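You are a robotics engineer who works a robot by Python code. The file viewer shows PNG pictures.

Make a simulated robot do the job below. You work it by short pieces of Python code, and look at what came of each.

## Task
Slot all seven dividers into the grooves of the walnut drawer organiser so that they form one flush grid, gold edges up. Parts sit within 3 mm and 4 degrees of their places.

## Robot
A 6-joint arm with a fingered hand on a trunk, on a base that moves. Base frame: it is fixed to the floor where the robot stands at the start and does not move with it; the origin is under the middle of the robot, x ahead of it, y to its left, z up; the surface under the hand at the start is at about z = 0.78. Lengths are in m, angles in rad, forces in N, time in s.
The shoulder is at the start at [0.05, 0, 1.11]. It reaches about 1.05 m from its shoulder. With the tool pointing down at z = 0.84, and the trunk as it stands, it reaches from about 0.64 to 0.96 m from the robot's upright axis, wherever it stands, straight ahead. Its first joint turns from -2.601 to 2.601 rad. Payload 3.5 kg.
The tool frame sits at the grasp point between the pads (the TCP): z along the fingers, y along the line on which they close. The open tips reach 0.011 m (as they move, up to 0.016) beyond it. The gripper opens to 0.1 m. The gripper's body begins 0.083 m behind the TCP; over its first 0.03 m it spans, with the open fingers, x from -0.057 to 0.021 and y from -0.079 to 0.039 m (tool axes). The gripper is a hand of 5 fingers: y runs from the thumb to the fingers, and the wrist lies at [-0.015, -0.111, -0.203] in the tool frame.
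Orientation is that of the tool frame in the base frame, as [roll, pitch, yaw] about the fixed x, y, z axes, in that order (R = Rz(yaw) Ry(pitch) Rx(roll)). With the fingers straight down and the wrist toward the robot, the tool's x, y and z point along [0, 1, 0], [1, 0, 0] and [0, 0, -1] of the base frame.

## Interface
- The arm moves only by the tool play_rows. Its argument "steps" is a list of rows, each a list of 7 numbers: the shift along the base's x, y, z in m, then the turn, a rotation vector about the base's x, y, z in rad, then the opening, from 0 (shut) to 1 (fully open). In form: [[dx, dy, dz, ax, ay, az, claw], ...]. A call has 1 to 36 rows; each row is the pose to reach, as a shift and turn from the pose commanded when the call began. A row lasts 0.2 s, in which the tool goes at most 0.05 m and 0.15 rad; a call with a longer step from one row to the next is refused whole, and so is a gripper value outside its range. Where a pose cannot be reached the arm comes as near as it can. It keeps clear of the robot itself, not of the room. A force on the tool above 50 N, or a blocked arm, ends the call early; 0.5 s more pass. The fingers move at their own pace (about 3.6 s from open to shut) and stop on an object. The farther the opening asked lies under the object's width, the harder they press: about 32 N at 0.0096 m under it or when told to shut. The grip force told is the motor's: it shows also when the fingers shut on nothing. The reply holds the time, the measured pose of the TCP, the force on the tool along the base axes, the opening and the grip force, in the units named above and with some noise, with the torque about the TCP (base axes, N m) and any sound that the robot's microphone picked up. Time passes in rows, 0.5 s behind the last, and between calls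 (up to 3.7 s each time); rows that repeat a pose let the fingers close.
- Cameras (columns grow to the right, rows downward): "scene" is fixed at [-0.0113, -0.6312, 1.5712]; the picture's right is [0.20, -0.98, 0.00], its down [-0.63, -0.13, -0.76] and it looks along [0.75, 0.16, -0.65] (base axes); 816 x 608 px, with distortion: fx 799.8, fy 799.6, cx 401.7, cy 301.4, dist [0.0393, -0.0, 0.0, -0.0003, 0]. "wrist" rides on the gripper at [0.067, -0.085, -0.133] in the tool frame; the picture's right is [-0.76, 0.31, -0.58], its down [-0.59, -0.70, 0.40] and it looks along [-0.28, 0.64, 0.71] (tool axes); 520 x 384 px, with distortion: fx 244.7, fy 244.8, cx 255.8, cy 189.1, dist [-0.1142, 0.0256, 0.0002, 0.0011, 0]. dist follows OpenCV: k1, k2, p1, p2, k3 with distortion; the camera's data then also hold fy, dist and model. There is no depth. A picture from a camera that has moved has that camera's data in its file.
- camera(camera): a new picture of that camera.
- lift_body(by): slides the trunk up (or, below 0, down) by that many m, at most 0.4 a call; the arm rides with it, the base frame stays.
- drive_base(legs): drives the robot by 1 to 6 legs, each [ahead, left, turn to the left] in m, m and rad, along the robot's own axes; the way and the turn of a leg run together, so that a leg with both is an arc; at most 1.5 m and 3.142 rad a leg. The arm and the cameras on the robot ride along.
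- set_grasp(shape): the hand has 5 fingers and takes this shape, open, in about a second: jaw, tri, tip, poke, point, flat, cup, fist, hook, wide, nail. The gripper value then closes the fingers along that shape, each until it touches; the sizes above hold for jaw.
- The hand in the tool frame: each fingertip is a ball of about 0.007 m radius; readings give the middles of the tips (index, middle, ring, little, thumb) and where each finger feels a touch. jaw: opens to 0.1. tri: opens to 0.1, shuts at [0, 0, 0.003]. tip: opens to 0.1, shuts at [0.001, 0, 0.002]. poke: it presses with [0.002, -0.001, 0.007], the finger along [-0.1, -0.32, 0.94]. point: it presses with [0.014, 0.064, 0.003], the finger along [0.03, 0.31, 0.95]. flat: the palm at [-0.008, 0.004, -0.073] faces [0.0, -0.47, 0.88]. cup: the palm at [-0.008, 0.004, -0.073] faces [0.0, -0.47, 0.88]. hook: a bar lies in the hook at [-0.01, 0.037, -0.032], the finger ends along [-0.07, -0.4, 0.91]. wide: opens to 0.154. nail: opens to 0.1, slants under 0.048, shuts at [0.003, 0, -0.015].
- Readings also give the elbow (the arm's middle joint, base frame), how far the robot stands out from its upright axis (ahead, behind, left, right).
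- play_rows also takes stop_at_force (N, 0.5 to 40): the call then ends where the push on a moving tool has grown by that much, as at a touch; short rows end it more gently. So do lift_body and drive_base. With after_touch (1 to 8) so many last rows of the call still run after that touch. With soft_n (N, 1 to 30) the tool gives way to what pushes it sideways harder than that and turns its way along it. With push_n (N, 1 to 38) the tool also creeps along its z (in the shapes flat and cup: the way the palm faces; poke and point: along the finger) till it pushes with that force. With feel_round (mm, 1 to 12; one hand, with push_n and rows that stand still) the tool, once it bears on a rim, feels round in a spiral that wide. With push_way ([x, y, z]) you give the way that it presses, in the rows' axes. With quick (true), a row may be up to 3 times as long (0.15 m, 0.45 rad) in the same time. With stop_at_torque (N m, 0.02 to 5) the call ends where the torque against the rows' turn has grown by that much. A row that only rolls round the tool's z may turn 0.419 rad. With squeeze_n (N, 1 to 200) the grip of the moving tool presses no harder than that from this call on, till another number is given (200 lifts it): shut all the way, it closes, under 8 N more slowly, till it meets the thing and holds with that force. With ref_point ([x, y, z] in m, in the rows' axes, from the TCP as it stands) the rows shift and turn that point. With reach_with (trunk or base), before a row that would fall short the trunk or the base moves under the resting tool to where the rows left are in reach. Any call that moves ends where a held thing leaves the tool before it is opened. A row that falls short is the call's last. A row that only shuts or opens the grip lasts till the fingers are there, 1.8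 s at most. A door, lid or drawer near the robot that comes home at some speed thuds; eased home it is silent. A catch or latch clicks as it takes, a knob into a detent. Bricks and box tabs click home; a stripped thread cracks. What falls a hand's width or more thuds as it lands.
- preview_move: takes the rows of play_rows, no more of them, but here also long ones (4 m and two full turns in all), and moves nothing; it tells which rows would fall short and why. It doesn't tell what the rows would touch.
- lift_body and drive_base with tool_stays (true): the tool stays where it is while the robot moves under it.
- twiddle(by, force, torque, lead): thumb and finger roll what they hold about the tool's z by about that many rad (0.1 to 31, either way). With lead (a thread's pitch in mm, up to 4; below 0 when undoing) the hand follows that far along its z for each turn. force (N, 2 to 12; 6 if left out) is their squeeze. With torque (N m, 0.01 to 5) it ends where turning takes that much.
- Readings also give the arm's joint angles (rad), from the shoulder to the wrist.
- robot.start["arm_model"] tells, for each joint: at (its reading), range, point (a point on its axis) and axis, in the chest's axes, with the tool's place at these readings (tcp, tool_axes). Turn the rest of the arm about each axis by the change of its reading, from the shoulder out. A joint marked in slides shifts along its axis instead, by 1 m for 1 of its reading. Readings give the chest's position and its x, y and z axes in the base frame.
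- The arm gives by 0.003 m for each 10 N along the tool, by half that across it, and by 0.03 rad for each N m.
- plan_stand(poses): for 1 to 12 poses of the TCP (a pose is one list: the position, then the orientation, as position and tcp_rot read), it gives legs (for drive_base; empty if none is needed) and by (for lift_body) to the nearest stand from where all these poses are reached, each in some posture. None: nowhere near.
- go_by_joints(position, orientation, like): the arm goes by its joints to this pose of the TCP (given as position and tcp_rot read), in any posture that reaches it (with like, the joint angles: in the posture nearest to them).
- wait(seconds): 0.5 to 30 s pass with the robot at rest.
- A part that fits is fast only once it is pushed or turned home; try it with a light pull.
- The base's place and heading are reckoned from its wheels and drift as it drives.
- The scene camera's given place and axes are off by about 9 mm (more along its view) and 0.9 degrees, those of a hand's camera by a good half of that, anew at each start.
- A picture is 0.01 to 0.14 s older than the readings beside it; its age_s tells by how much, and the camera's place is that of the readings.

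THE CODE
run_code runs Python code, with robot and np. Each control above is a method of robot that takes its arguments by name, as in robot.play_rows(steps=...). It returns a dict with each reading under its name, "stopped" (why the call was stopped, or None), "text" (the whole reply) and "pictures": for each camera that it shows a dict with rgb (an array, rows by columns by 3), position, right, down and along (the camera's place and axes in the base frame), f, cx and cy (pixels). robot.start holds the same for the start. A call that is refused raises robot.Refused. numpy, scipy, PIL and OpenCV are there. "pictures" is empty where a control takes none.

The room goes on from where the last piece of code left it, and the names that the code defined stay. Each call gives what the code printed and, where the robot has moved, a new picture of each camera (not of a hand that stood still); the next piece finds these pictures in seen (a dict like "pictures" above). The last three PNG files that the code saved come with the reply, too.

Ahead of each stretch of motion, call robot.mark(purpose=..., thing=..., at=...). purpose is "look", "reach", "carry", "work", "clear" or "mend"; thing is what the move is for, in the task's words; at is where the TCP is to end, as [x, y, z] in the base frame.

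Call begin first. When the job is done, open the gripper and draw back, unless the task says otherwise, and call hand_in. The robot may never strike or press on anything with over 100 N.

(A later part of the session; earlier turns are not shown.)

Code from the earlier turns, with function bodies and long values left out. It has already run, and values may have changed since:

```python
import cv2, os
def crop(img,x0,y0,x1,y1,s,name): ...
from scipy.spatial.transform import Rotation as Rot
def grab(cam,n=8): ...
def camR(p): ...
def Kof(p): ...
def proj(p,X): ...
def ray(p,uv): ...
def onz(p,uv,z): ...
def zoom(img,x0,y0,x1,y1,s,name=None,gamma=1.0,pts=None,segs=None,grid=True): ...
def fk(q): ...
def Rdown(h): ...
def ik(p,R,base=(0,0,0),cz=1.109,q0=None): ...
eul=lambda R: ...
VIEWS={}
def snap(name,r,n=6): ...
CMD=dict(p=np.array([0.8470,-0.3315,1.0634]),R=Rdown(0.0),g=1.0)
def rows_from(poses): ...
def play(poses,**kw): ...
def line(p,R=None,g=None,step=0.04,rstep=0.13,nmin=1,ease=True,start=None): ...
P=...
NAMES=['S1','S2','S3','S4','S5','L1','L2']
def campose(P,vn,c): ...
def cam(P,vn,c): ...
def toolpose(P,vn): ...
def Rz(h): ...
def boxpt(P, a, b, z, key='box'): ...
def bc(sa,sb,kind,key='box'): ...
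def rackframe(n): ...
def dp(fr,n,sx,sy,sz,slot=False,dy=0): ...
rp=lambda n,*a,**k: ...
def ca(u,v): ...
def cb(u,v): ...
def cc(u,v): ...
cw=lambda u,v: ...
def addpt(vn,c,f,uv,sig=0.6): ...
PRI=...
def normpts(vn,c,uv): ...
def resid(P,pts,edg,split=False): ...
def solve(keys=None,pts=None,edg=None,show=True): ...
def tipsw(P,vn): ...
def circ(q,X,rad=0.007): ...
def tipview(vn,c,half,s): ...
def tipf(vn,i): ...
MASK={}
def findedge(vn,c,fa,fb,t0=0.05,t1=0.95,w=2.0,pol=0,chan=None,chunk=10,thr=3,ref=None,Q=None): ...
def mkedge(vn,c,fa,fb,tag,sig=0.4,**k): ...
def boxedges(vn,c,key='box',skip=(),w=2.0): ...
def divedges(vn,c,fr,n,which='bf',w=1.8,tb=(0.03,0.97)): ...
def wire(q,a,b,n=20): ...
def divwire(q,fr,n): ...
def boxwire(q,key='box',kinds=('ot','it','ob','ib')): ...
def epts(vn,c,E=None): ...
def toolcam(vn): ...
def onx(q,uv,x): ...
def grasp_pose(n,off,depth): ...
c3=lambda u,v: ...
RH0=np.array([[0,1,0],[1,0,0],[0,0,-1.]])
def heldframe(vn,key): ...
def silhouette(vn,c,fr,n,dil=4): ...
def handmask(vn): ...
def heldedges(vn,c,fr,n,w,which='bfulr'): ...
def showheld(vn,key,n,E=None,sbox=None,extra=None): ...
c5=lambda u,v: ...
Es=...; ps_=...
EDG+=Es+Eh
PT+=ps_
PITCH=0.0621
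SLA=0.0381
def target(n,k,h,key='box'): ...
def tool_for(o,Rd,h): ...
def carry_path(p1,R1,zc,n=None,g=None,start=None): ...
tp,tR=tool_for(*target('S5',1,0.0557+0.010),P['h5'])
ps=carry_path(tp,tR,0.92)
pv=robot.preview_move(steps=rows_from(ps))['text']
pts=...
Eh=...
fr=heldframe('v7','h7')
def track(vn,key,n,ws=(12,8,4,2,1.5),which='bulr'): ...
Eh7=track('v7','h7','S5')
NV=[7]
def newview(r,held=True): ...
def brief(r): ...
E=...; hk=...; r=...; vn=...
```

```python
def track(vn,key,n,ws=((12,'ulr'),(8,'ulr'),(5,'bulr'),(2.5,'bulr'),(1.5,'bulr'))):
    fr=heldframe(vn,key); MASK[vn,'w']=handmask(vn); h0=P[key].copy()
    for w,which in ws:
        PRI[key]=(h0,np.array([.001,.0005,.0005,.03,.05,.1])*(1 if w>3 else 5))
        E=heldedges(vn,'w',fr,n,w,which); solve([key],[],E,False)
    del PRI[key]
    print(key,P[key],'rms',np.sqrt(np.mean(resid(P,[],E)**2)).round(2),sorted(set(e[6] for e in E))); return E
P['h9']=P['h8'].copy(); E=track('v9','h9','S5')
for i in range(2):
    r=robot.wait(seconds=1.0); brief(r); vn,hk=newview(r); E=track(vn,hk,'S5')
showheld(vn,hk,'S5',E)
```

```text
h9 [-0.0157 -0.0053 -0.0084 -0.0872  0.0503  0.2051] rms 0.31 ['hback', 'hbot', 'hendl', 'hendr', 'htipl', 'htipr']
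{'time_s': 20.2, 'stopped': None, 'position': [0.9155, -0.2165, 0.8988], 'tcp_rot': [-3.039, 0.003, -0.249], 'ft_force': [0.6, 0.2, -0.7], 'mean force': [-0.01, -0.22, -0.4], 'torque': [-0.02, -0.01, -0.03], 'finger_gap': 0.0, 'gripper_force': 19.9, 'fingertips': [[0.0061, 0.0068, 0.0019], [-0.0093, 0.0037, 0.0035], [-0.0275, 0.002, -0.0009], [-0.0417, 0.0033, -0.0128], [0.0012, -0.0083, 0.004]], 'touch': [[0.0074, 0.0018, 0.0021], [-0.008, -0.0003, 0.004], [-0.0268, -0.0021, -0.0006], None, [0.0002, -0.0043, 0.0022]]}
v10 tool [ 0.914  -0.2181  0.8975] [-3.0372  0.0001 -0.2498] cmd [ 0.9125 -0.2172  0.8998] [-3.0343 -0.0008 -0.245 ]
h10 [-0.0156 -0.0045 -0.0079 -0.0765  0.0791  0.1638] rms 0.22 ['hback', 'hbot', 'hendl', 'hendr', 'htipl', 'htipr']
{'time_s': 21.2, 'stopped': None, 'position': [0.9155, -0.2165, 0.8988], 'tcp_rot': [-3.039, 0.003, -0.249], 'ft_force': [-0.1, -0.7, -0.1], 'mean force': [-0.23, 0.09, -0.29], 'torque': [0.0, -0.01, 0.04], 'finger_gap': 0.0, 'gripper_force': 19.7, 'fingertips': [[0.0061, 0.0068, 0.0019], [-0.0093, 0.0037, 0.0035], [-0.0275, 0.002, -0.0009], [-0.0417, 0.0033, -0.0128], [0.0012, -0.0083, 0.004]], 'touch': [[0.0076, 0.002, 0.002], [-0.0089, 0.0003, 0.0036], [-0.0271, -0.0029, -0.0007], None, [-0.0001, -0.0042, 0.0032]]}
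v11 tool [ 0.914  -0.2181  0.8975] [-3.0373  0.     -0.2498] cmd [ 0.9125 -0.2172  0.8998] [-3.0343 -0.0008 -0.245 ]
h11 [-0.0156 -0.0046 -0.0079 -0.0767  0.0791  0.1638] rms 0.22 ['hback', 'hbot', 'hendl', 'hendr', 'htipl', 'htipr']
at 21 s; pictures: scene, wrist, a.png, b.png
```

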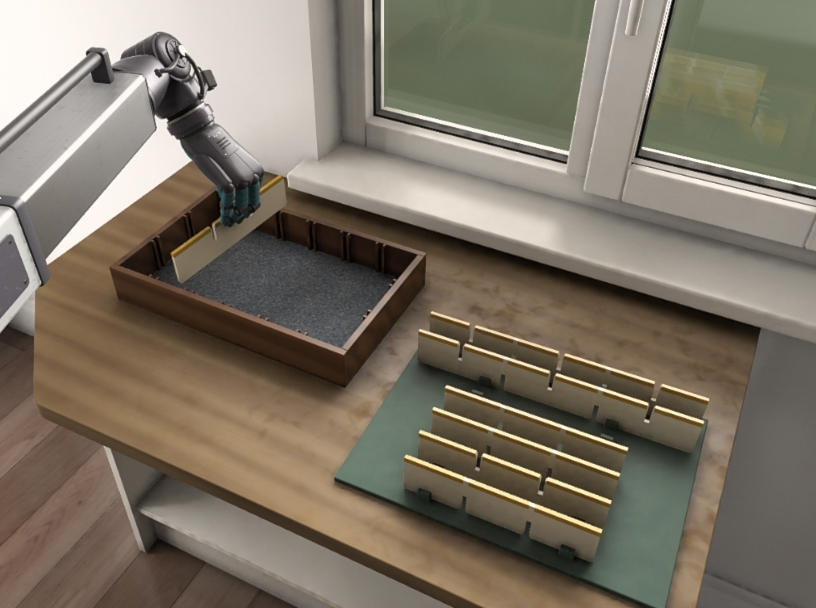

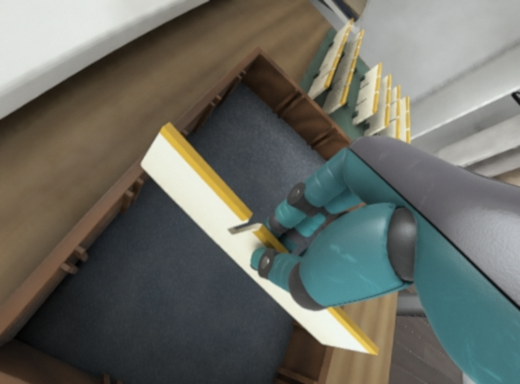

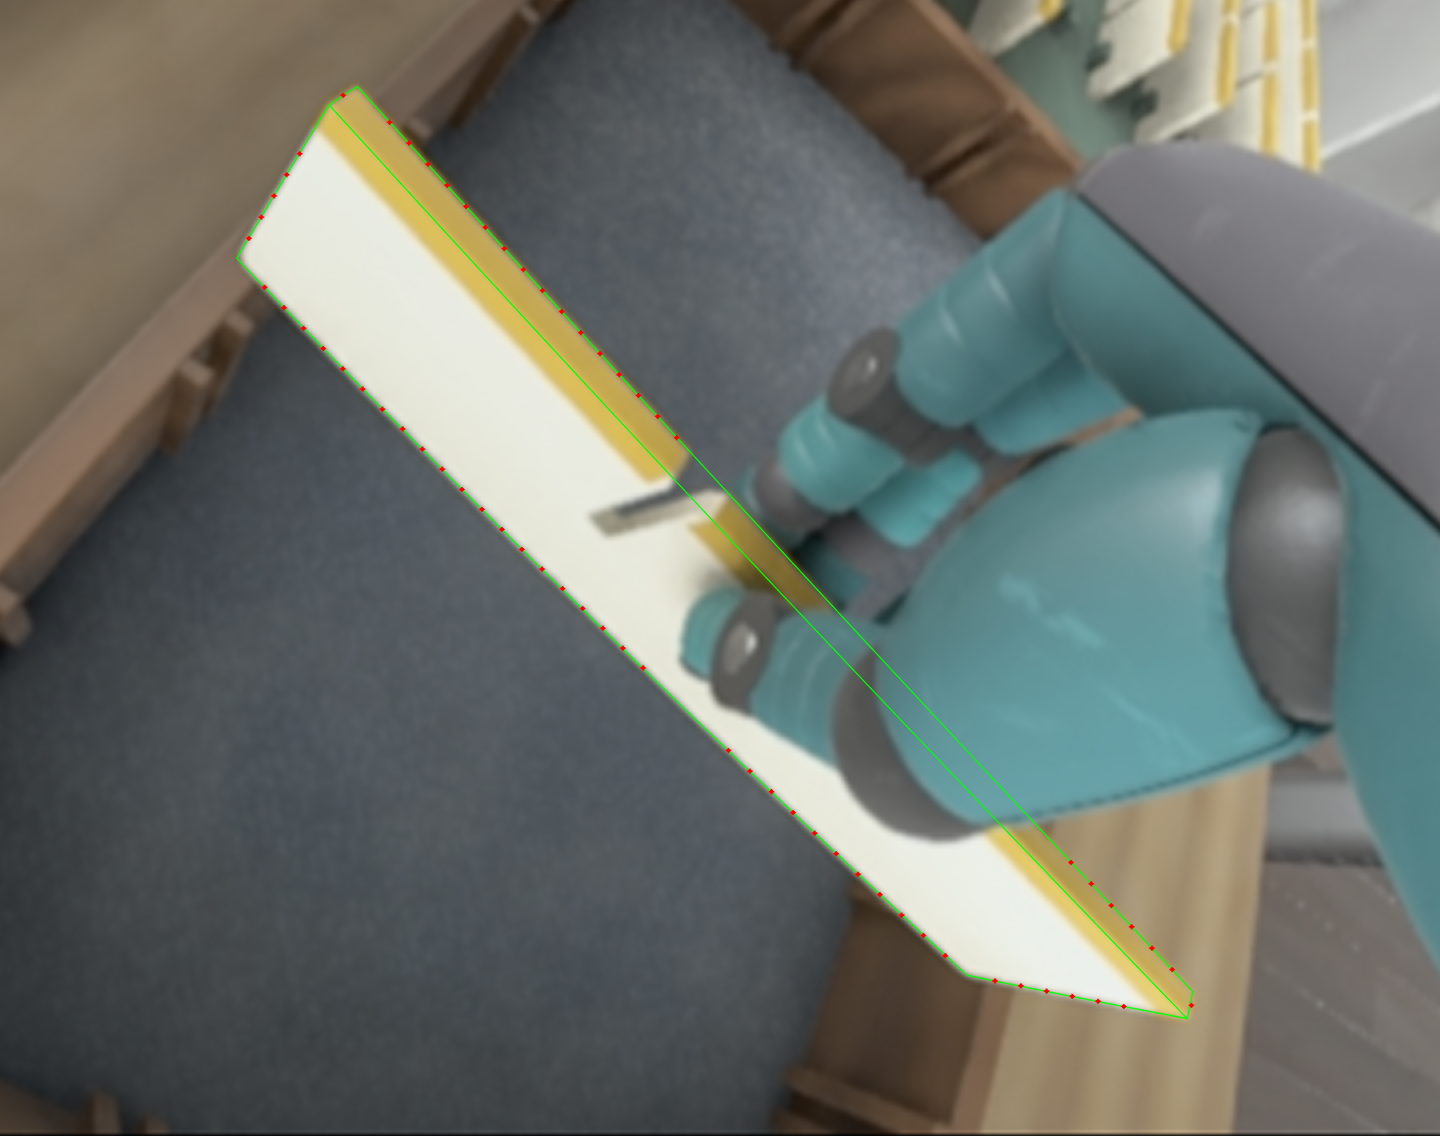

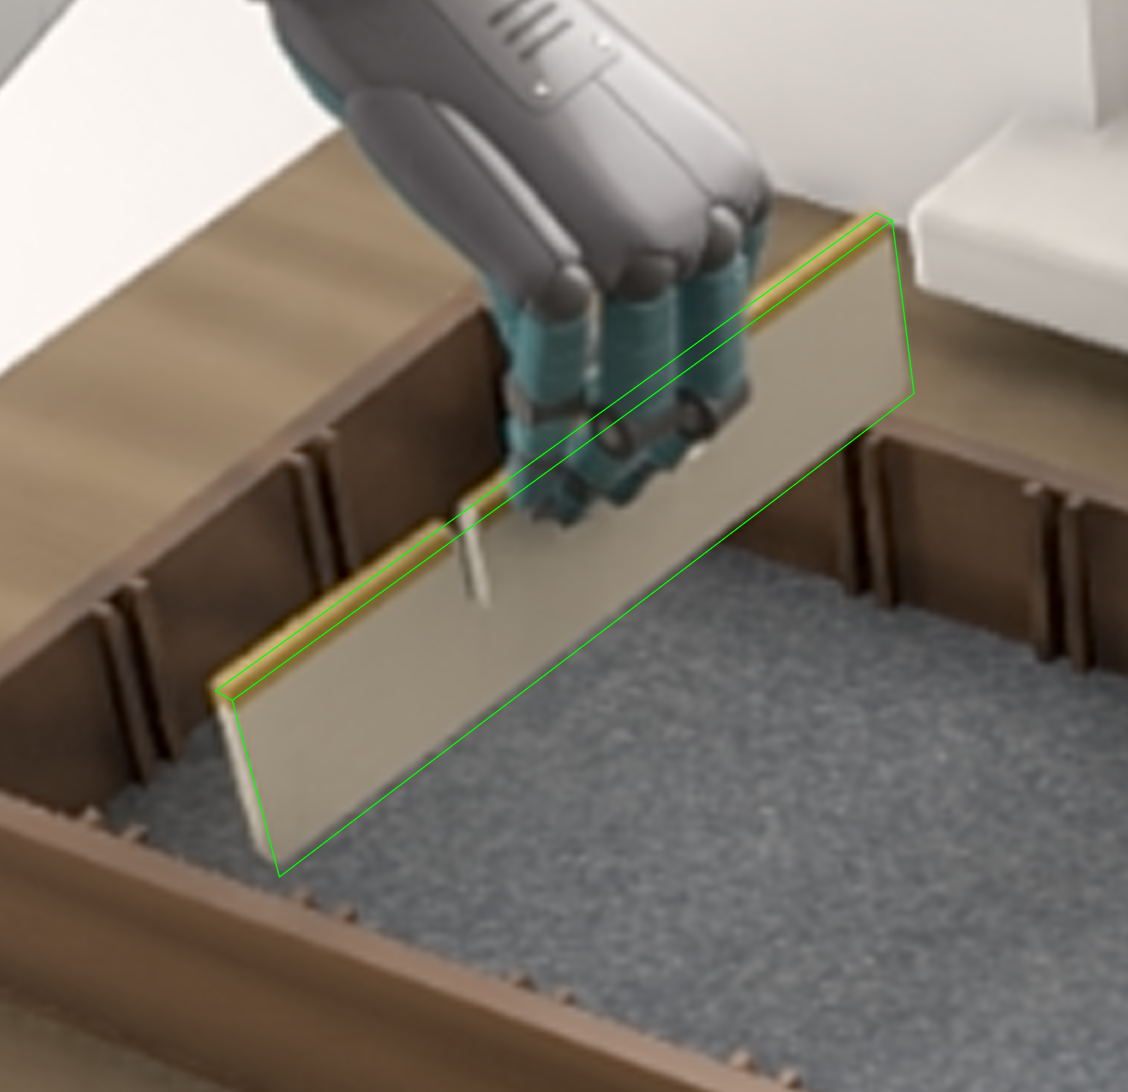

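```python
def scenemask(vn):
    q=cam(P,vn,'s'); p,R=toolpose(P,vn); m=np.zeros((608,816),np.uint8)
    def hull(X): cv2.fillConvexPoly(m,cv2.convexHull(np.round(proj(q,X)).astype(np.int32)),1)
    def bx(x0,x1,y0,y1,z): return [p+R@np.array([x,y,z]) for x in (x0,x1) for y in (y0,y1)]
    g=VIEWS[vn]['r']['finger_gap']/2
    hull(bx(-.036,.018,-.02-g,.016+g,.012)+bx(-.058,.022,-.04-g,.04+g,-.022)+bx(-.06,.024,-.06,.04,-.09))
    hull(bx(-.06,.024,-.06,.04,-.09)+bx(-.075,.1,-.17,-.02,-.16)+bx(-.075,.06,-.17,-.05,-.27))
    w=p+R@np.array([-.015,-.111,-.203]); s=np.array([0.18,-0.14,1.11]); s=w+0.75*(s-w); d=(w-s)/np.linalg.norm(w-s); a=np.cross(d,[0,0,1.]); b=np.array([0,0,1.])
    hull([c+i*k*a+j*k*b for c,k in ((w-0.05*d,.06),(s,.1)) for i in(-1,1) for j in (-1,1.5)])
    return m
def ribwire(q,key='box'):
    ia=P['bdim'][0]-P['bdim'][3]; ib=P['bdim'][1]-P['bdim'][3]; W=[]
    for s in (-1,1):
        for k in range(-2,3): W.append(proj(q,[boxpt(P,s*(ia+.004),k*PITCH,0,key),boxpt(P,s*(ia-.006),k*PITCH,0,key)]))
        for k in (-1,1): W.append(proj(q,[boxpt(P,k*SLA,s*(ib+.004),0,key),boxpt(P,k*SLA,s*(ib-.006),0,key)]))
    return W
def report(vn,hk,n,k,key='box'):
    o,R=heldframe(vn,hk)(P); ot,Rt=target(n,k,0,key); hl=P['ddim'][0 if n[0]=='S' else 1]; H=P['ddim'][2]
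    for nm,sy in (('+end',1),('-end',-1)):
        print(nm,'bottom (across,along,height) mm',((Rt.T@(o+R@[0,sy*hl,-H]-ot)-[0,sy*hl,0])*1000).round(1),' top',((Rt.T@(o+R@[0,sy*hl,0]-ot)-[0,sy*hl,0])*1000).round(1))
vn,hk='v11','h11'; fr=heldframe(vn,hk)
MASK[vn,'w']=handmask(vn)|silhouette(vn,'w',fr,'S5')
for w in (3,1.8):
    Es=boxedges(vn,'w',skip=('ob',),w=w); solve(['d'+vn],[],Es,w<2)
report(vn,hk,'S5',1)
MASK[vn,'s']=scenemask(vn)
Ess=heldedges(vn,'s',fr,'S5',2.0,'bulr')
EDG+=Es+E+Ess
KEYS=['scam','wcam','box','zt','bdim','ddim','zr']+['r'+n for n in NAMES]+['dv0','dv1','dv2','dv3','dv5','h5','dv11','h11']
solve(KEYS); report(vn,hk,'S5',1)
showheld(vn,hk,'S5',EDG,extra=lambda q:ribwire(q))
q=cam(P,vn,'w'); _=zoom(q['rgb'],0,20,420,384,3.4,'a.png',0.6,epts(vn,'w'),ribwire(q)+boxwire(q,kinds=('ot','it')))
```

```text
rms 0.8256808247668067
dv11 [ 0.0005  0.0001  0.0012  0.0029 -0.0003  0.0034] +- [0.0003 0.0002 0.0003 0.0007 0.0014 0.0007]
+end bottom (across,along,height) mm [13.4  3.9 15.6]  top [14.8 -0.  71.2]
-end bottom (across,along,height) mm [-19.    6.8   0.4]  top [-17.5   2.8  56. ]
rms 0.4949962945209885
scam [ 0.0075 -0.0025  0.0073  0.0058 -0.0145  0.0049] +- [0.0024 0.0011 0.0023 0.0009 0.0021 0.0016]
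wcam [-0.0068 -0.0055  0.0069  0.0005  0.0153  0.0065] +- [0.0005 0.0005 0.0008 0.0017 0.0016 0.002 ]
box [ 0.8813 -0.2712 -0.2725] +- [0.0008 0.0008 0.0025]
zt [0.7826] +- [0.0008]
bdim [0.1239 0.1958 0.0613 0.0098 0.0051] +- [0.0003 0.0004 0.0003 0.0001 0.0003]
ddim [0.1131 0.1848 0.0557 0.0055 0.038  0.0622] +- [0.0003 0.0005 0.0002 0.     0.0001 0.0003]
zr [0.8449] +- [0.0008]
rS1 [ 0.5383 -0.6458 -0.2391] +- [0.001  0.001  0.0029]
rS2 [ 0.577  -0.6553 -0.2397] +- [0.0009 0.001  0.003 ]
rS3 [ 0.6159 -0.6645 -0.2388] +- [0.0009 0.0008 0.0026]
rS4 [ 0.6547 -0.6739 -0.2392] +- [0.0009 0.0008 0.0025]
rS5 [ 0.6935 -0.6832 -0.24  ] +- [0.0009 0.0007 0.0026]
rL1 [ 0.7322 -0.6927 -0.2395] +- [0.0009 0.0007 0.0026]
rL2 [ 0.7709 -0.702  -0.2397] +- [0.0009 0.0007 0.0027]
dv0 [ 0.0008 -0.0014 -0.0001  0.0001  0.0001 -0.0001] +- [0.001  0.0011 0.0004 0.0009 0.0009 0.0015]
dv1 [ 0.0002 -0.0005  0.0002  0.0006 -0.0007  0.0005] +- [0.0008 0.0007 0.0005 0.0013 0.0014 0.0011]
dv2 [-0.      0.0001 -0.001  -0.0007  0.0008 -0.001 ] +- [0.0006 0.0006 0.0004 0.0012 0.0012 0.001 ]
dv3 [-0.0004  0.001  -0.      0.0012 -0.0001  0.0004] +- [0.0006 0.0006 0.0004 0.0012 0.0011 0.0011]
dv5 [ 0.     -0.0007  0.0004  0.0008  0.0002 -0.0016] +- [0.0006 0.0006 0.0004 0.0014 0.0012 0.001 ]
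h5 [-0.0144 -0.0041 -0.0099 -0.1075  0.001   0.027 ] +- [0.0005 0.0007 0.0007 0.0028 0.0047 0.0036]
dv11 [0.     0.0004 0.0005 0.0005 0.002  0.0018] +- [0.0008 0.0008 0.0004 0.0012 0.0015 0.0011]
h11 [-0.0153 -0.0054 -0.0091 -0.0776  0.0777  0.1643] +- [0.0004 0.0006 0.0006 0.0024 0.0017 0.0027]
+end bottom (across,along,height) mm [12.9  4.  15.5]  top [14.1  0.2 71.1]
-end bottom (across,along,height) mm [-19.7   6.8   0.9]  top [-18.4   3.   56.5]
at 21 s; pictures: b.png, a.png
```

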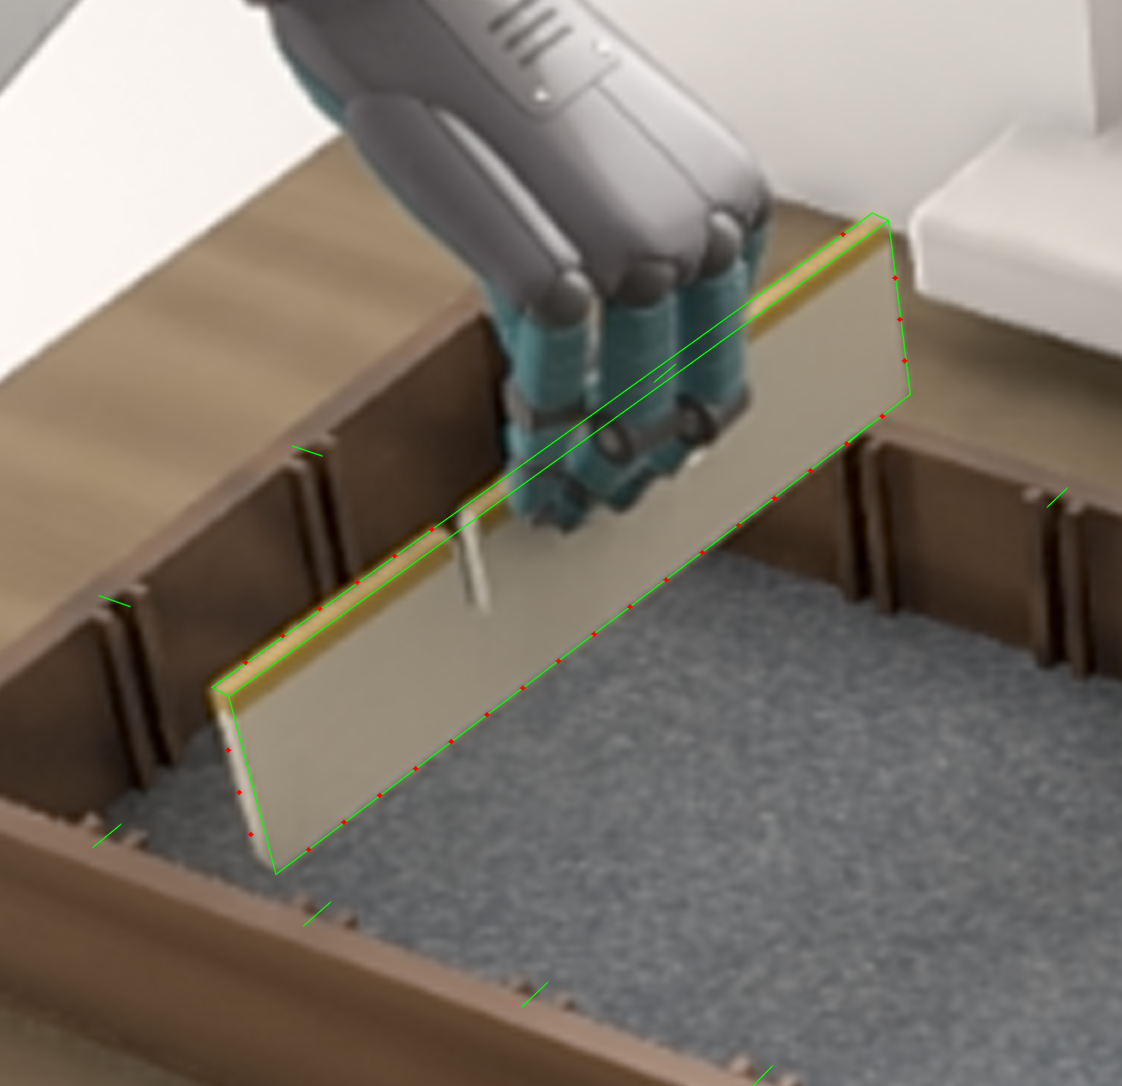

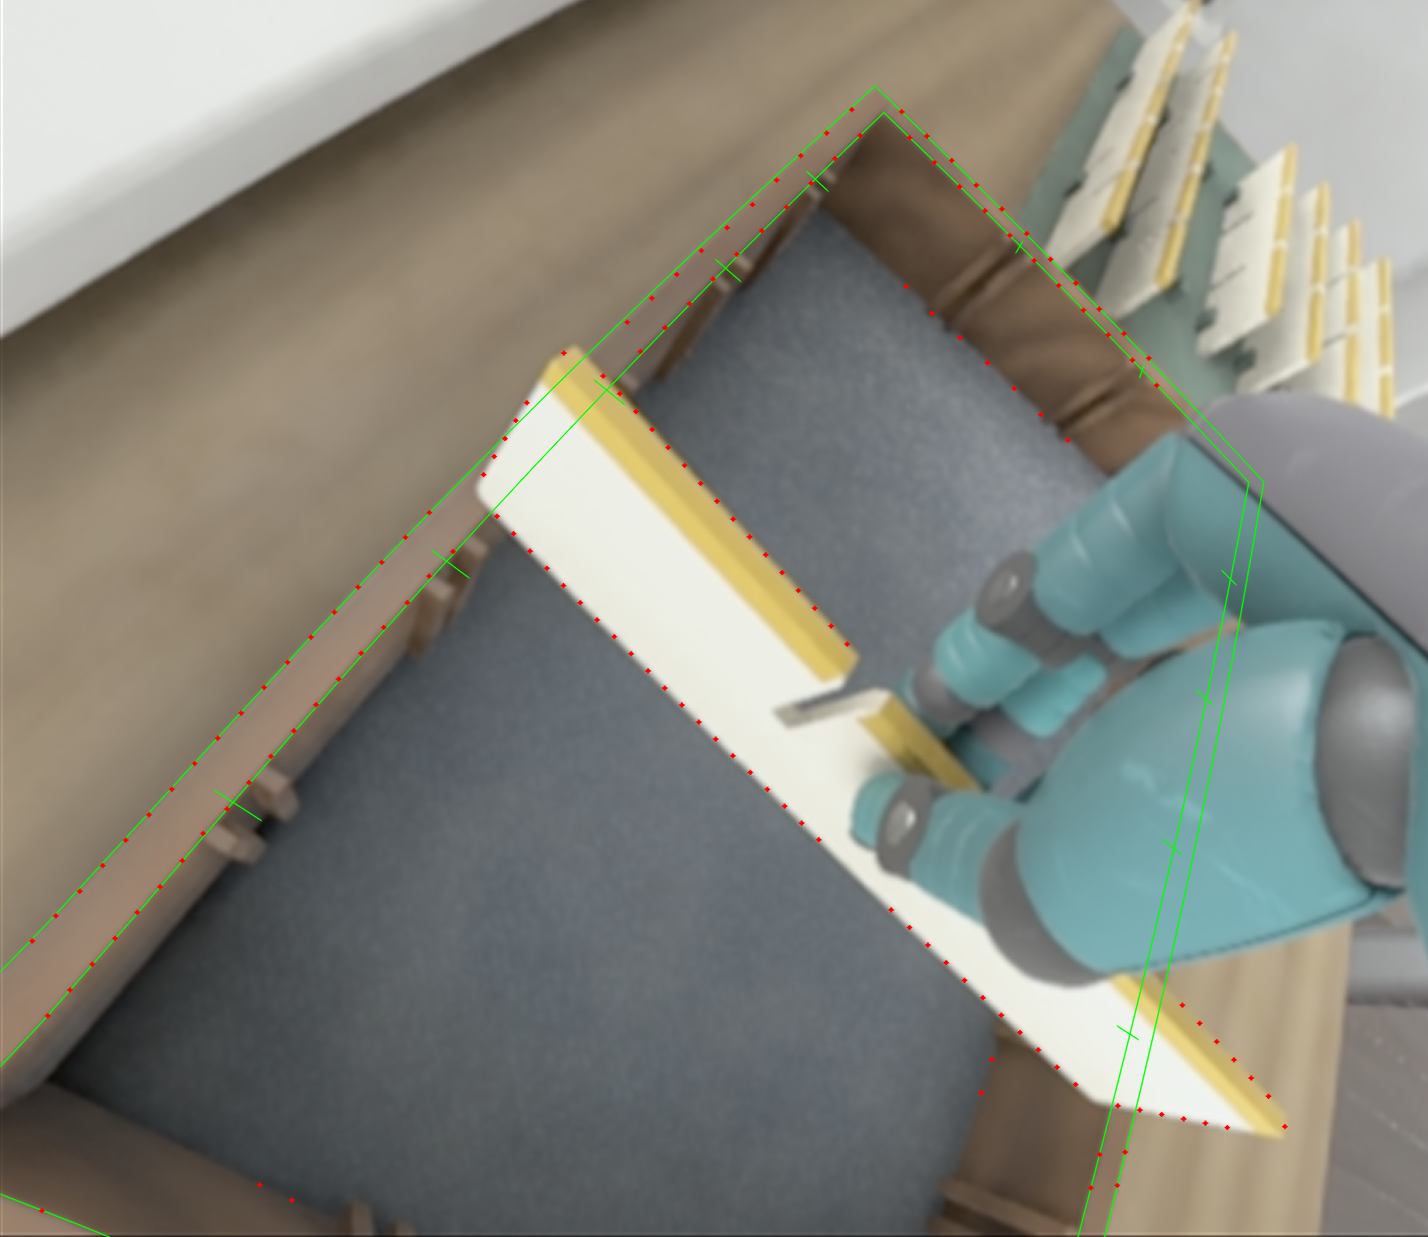

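```python
def corrected(vn,hk,n,k,hbot,key='box',off=(0,0),pitch=0):
    o,R=heldframe(vn,hk)(P); ot,Rt=target(n,k,P['ddim'][2]+hbot,key); ot=ot+Rt@np.array([off[0],off[1],0])
    if pitch:
        c=ot-[0,0,P['ddim'][2]]; Q=Rot.from_rotvec(Rt[:,0]*pitch).as_matrix(); ot=c+Q@(ot-c); Rt=Q@Rt
    D=Rt@R.T; p,_=toolpose(P,vn)
    return CMD['p']+(ot+D@(p-o))-p, D@CMD['R']
PLACED={}
def placedframe(n): return lambda P:target(n,PLACED[n],P['zp'][0])
P['zp']=np.array([0.0])
def measure(r,n,k,key='box',scene=True,show=True,wh='bulr',vn=None):
    if vn is None: vn,hk=newview(r)
    else: hk='h'+vn[1:]
    fr=heldframe(vn,hk); E=track(vn,hk,n)
    MASK[vn,'w']=handmask(vn)|silhouette(vn,'w',fr,n)
    for m in PLACED: MASK[vn,'w']|=silhouette(vn,'w',placedframe(m),m,3)
    for w in (3.5,1.8):
        Es=boxedges(vn,'w',key,skip=('ob','ib') if len(PLACED)>1 else ('ob',),w=w); solve(['d'+vn],[],Es,False)
    MASK[vn,'s']=scenemask(vn); Ess=[]
    if scene:
        for w in (2.5,1.5):
            Ess=heldedges(vn,'s',fr,n,w,wh); solve(['d'+vn,hk],[],Es+E+Ess,False)
    A=Es+E+Ess; VIEWS[vn]['E']=A
    print('d',P['d'+vn],'h',P[hk],'rms',[np.sqrt(np.mean(resid(P,[],x)**2)).round(2) for x in (Es,E,Ess) if x])
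    p,R=toolpose(P,vn); print('true-cmd',((p-CMD['p'])*1000).round(1),Rot.from_matrix(R@CMD['R'].T).as_rotvec())
    report(vn,hk,n,k,key)
    if show: showheld(vn,hk,n,A,extra=lambda q:ribwire(q,key))
    return vn,hk
tp,tR=corrected('v11','h11','S5',1,0.004)
ps=line(tp,tR,nmin=4); ps=[(p+[0,0,dz],R,g) for (p,R,g),dz in zip(ps,(.002,.002,.001,0))]
r=play(ps); brief(r); vn,hk=measure(r,'S5',1)
```

```text
{'time_s': 23.0, 'stopped': None, 'position': [0.9117, -0.2177, 0.8935], 'tcp_rot': [-3.059, 0.065, -0.103], 'ft_force': [-1.0, -0.1, -0.3], 'torque': [0.01, 0.0, -0.01], 'finger_gap': 0.0, 'gripper_force': 20.2, 'fingertips': [[0.0061, 0.0068, 0.0019], [-0.0093, 0.0037, 0.0035], [-0.0265, 0.0023, -0.0011], [-0.0417, 0.0033, -0.0128], [0.0015, -0.0093, 0.0039]], 'touch': [[0.0071, 0.0019, 0.0017], [-0.0096, 0.0, 0.0042], [-0.0265, -0.0038, 0.0002], None, [0.0005, -0.0034, 0.0031]]}
v12 tool [ 0.9116 -0.2179  0.8941] [-3.0552  0.0656 -0.1027] cmd [ 0.9106 -0.2169  0.8948] [-3.0547  0.0681 -0.102 ]
h12 [-0.0154 -0.0059 -0.0091 -0.0862  0.0767  0.1684] rms 0.42 ['hback', 'hbot', 'hendl', 'hendr', 'htipl', 'htipr']
d [-0.001  -0.0003 -0.0008 -0.0019 -0.0003  0.0009] h [-0.0154 -0.0059 -0.0092 -0.0868  0.0747  0.1693] rms [np.float64(0.84), np.float64(0.43), np.float64(0.53)]
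true-cmd [ 0.1 -1.6 -1.4] [-0.0026 -0.0028  0.0003]
+end bottom (across,along,height) mm [ 1.5 -1.   4.8]  top [ 1.  -1.2 60.5]
-end bottom (across,along,height) mm [ 1.2 -1.   4.1]  top [ 0.7 -1.2 59.8]
at 23 s; pictures: scene, wrist, a.png, b.png
```

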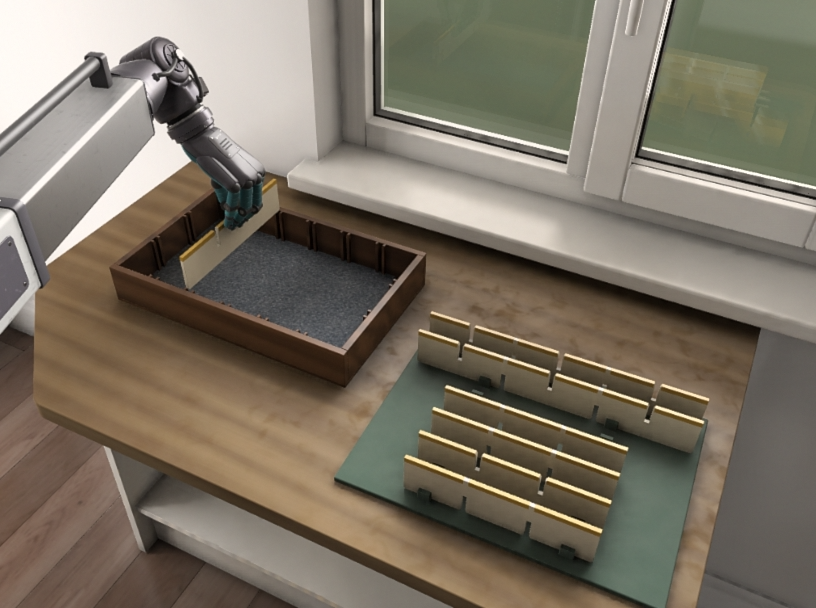

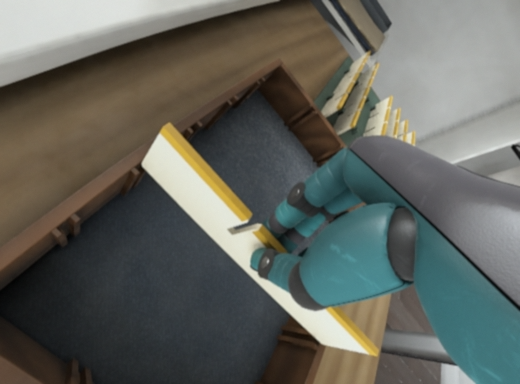

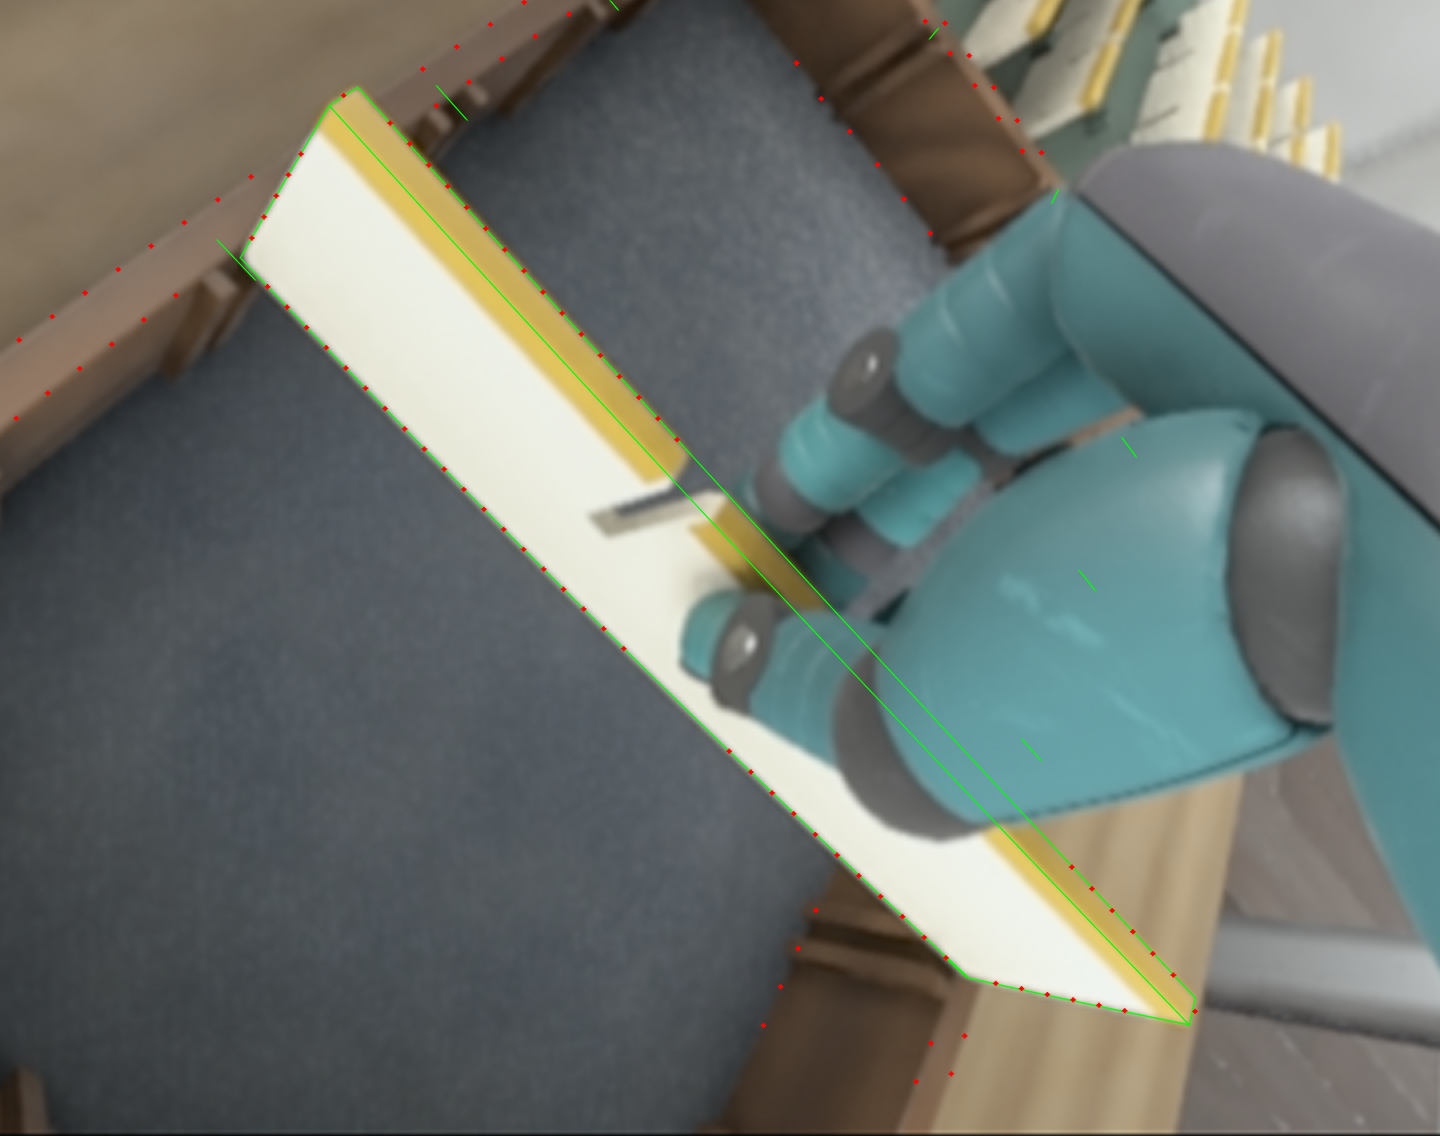

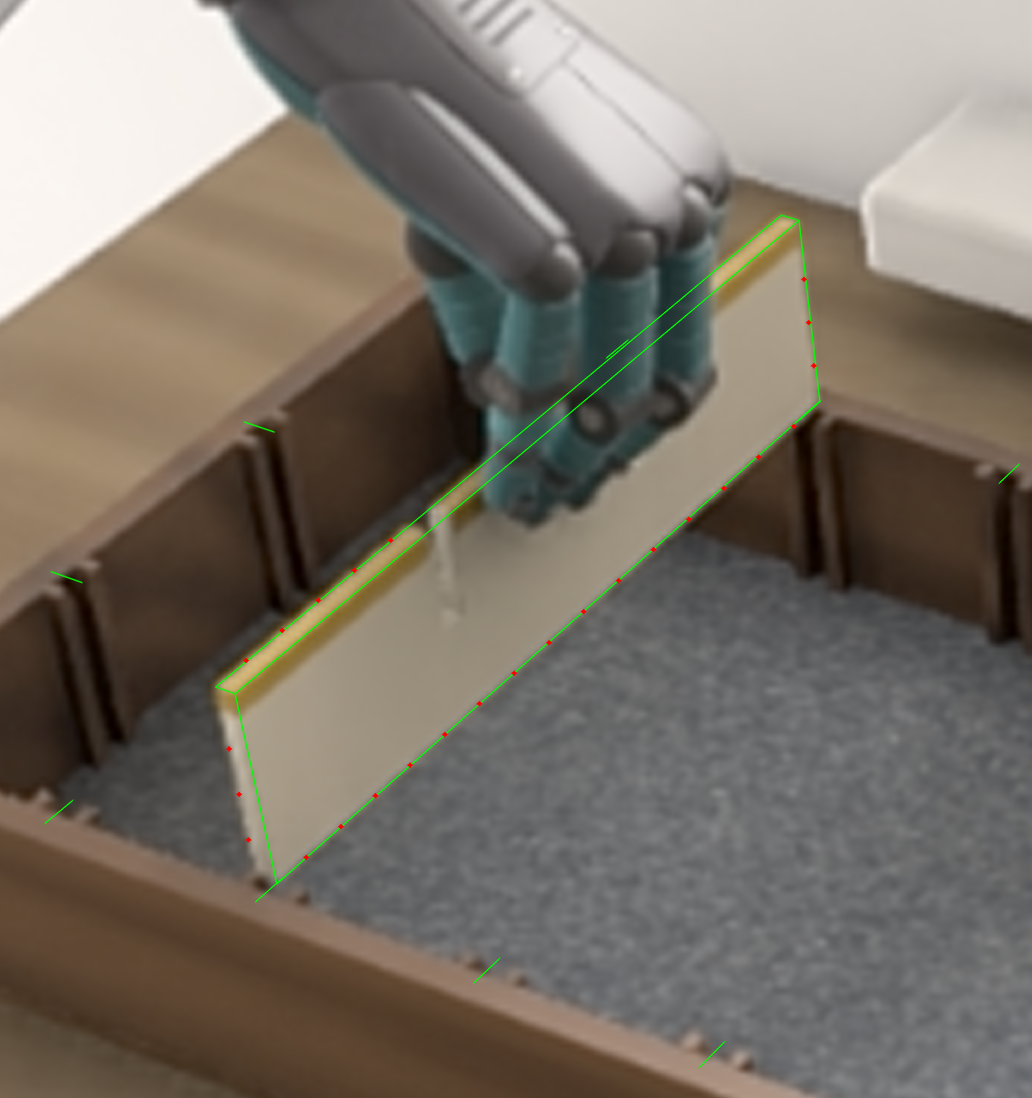

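```python
def enter(vn,hk,n,k,hs=(0.003,0.0,-0.003,-0.006,-0.009,-0.012),key='box',f=3.0,**kw):
    ps=[corrected(vn,hk,n,k,h,key,**kw)+(0.0,) for h in hs]
    r=play(ps,stop_at_force=f); brief(r); return r
r=enter(vn,hk,'S5',1); vn,hk=measure(r,'S5',1)
```

```text
{'time_s': 24.6, 'stopped': None, 'position': [0.9122, -0.2182, 0.8768], 'tcp_rot': [-3.048, 0.068, -0.103], 'ft_force': [0.1, -0.3, -0.6], 'torque': [0.0, 0.02, 0.03], 'finger_gap': 0.0, 'gripper_force': 19.9, 'fingertips': [[0.0066, 0.0057, 0.0011], [-0.0093, 0.0037, 0.0035], [-0.0265, 0.0023, -0.0011], [-0.0417, 0.0033, -0.0128], [0.0015, -0.0093, 0.0039]], 'touch': [[0.0068, 0.0014, 0.0019], [-0.009, 0.0009, 0.0054], [-0.0258, -0.0034, -0.0003], None, [-0.0003, -0.004, 0.0029]]}
v13 tool [ 0.9119 -0.2172  0.8781] [-3.049   0.0692 -0.1025] cmd [ 0.912  -0.2163  0.8783] [-3.0464  0.07   -0.1001]
h13 [-0.0153 -0.0056 -0.0088 -0.0847  0.0751  0.1688] rms 0.19 ['hback', 'hbot', 'hendl', 'hendr', 'htipl', 'htipr']
d [-0.0002 -0.0012 -0.0009 -0.001  -0.0009  0.0015] h [-0.0154 -0.0059 -0.0091 -0.0869  0.0766  0.1676] rms [np.float64(0.92), np.float64(0.25), np.float64(0.53)]
true-cmd [-0.1 -2.4 -1. ] [-0.0037 -0.0015 -0.0007]
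+end bottom (across,along,height) mm [  0.8   0.  -11.6]  top [ 0.8 -0.  44.1]
-end bottom (across,along,height) mm [  1.    0.  -11.8]  top [ 0.9 -0.  43.9]
at 25 s; pictures: scene, wrist, a.png, b.png
```

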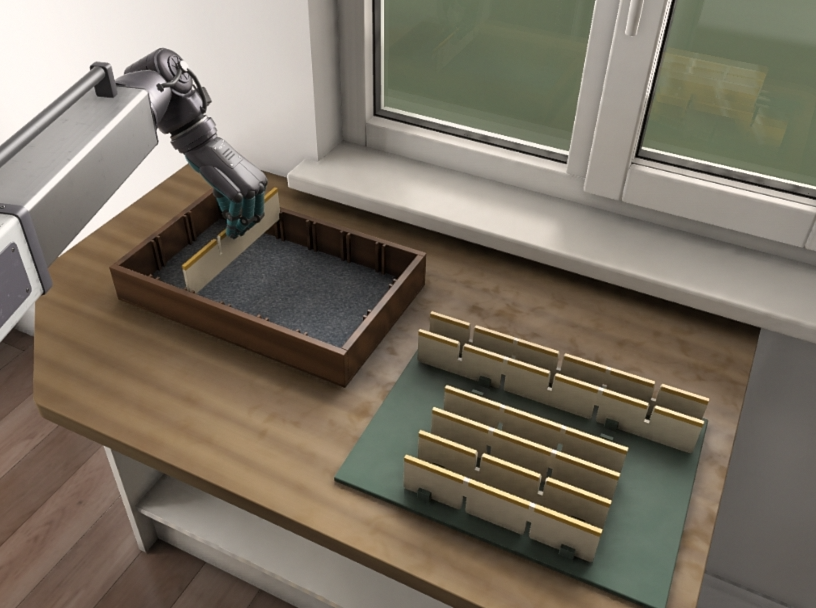

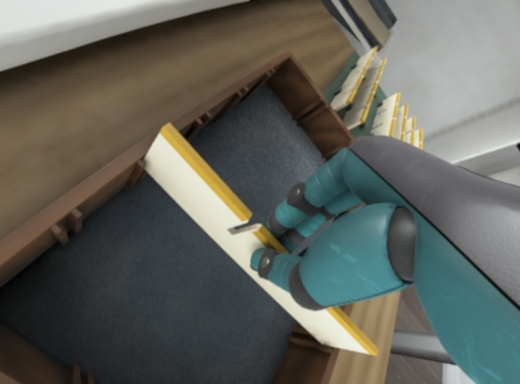

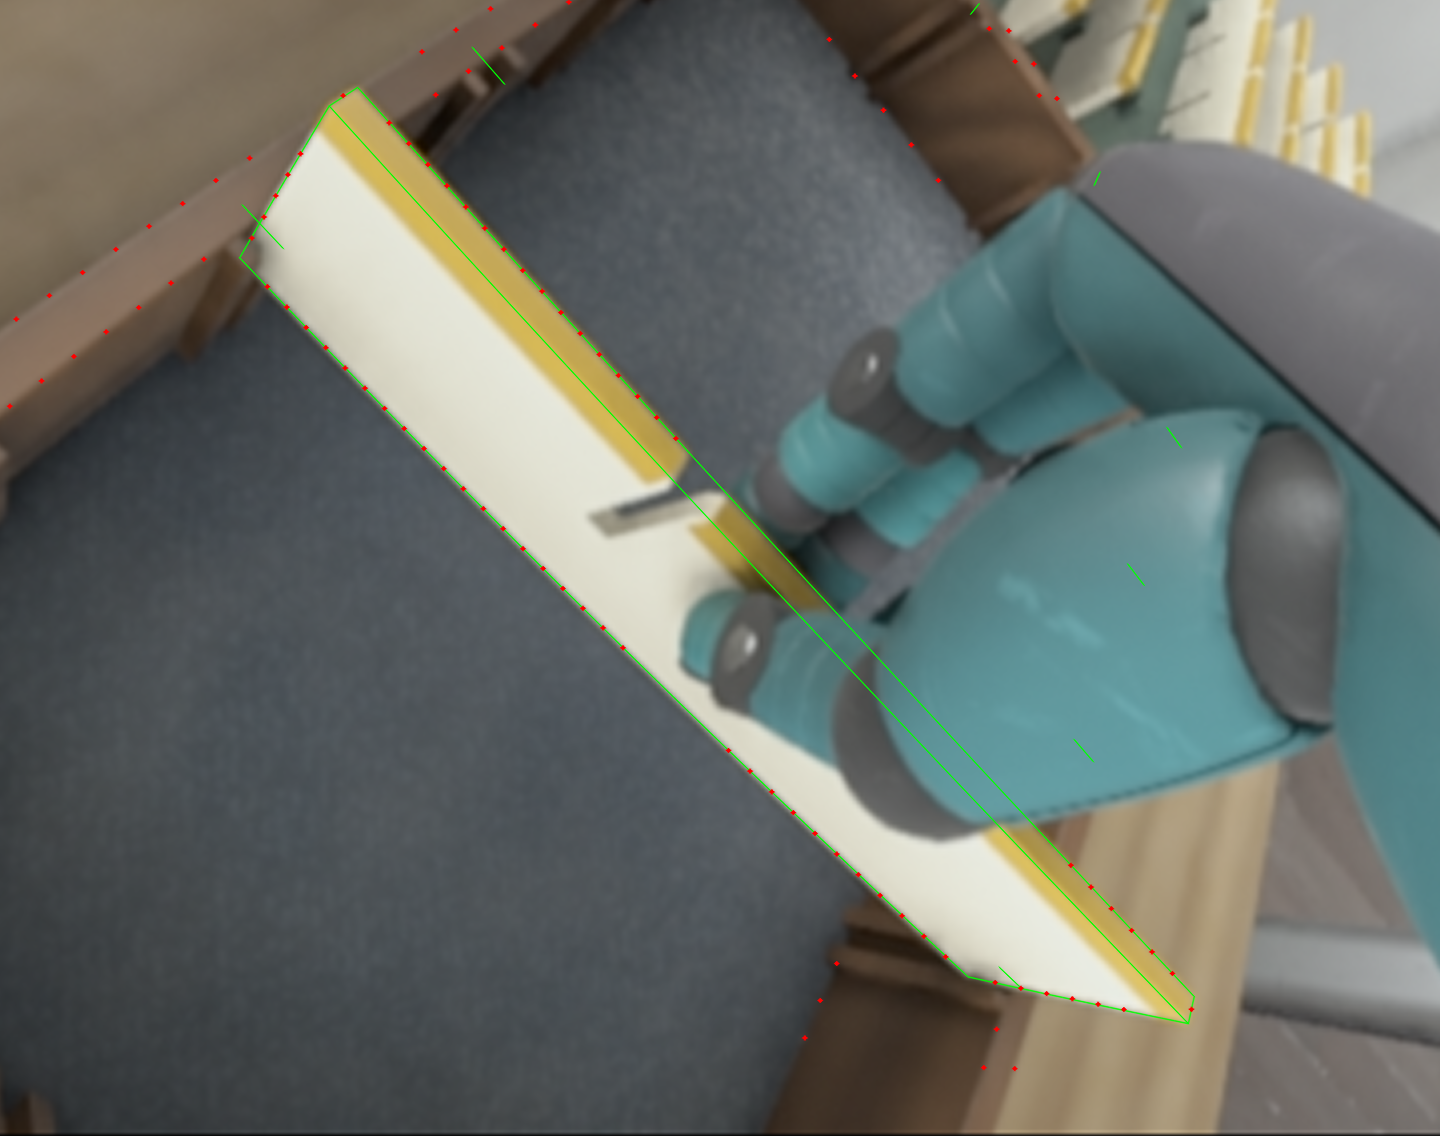

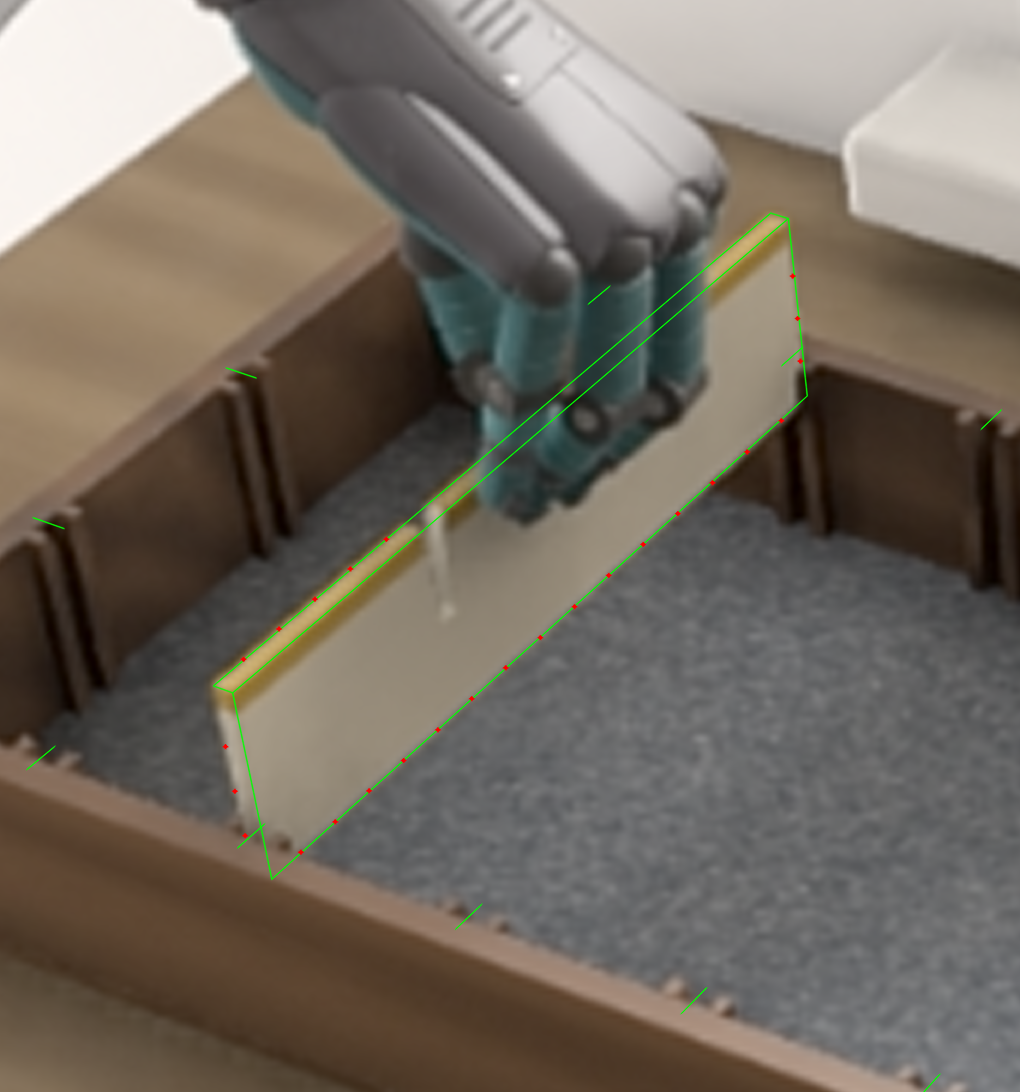

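```python
r=enter(vn,hk,'S5',1,hs=(-.02,-.028,-.036,-.044,-.05,-.053,-.055,-.057,-.0585),f=4.0,off=(0.0003,0)); vn,hk=newview(r)
p,R=toolpose(P,vn); report(vn,hk,'S5',1); showheld(vn,hk,'S5')
```

```text
STOPPED stopped in row 9: the force on the tool changed by as much as was asked; the commanded pose now lies on the row's line, as far along as the tool got
{'time_s': 27.6, 'stopped': "stopped in row 9: the force on the tool changed by as much as was asked; the commanded pose now lies on the row's line, as far along as the tool got", 'position': [0.9126, -0.2174, 0.8348], 'tcp_rot': [-3.05, 0.068, -0.104], 'ft_force': [-0.4, 0.7, 0.5], 'torque': [-0.02, -0.01, 0.02], 'finger_gap': 0.0, 'gripper_force': 20.6, 'fingertips': [[0.007, 0.0065, 0.0016], [-0.0093, 0.0037, 0.0035], [-0.0268, 0.0006, -0.0009], [-0.0417, 0.0033, -0.0128], [0.0015, -0.0093, 0.0039]], 'touch': [[0.0076, 0.0022, 0.0024], [-0.0092, -0.0002, 0.0041], [-0.0254, -0.0038, -0.0002], None, [0.0002, -0.004, 0.0034]]}
>> ["stopped in row 9: the force on the tool changed by as much as was asked; the commanded pose now lies on the row's line, as far along as the tool got"]
v14 tool [ 0.9132 -0.2192  0.8351] [-3.0497  0.0676 -0.1006] cmd [ 0.9126 -0.2174  0.8348] [-3.045   0.0707 -0.1006]
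+end bottom (across,along,height) mm [  0.9   1.4 -53.7]  top [0.9 1.4 2. ]
-end bottom (across,along,height) mm [  1.2   1.4 -54.1]  top [1.1 1.4 1.6]
at 28 s; pictures: scene, wrist, a.png, b.png
```

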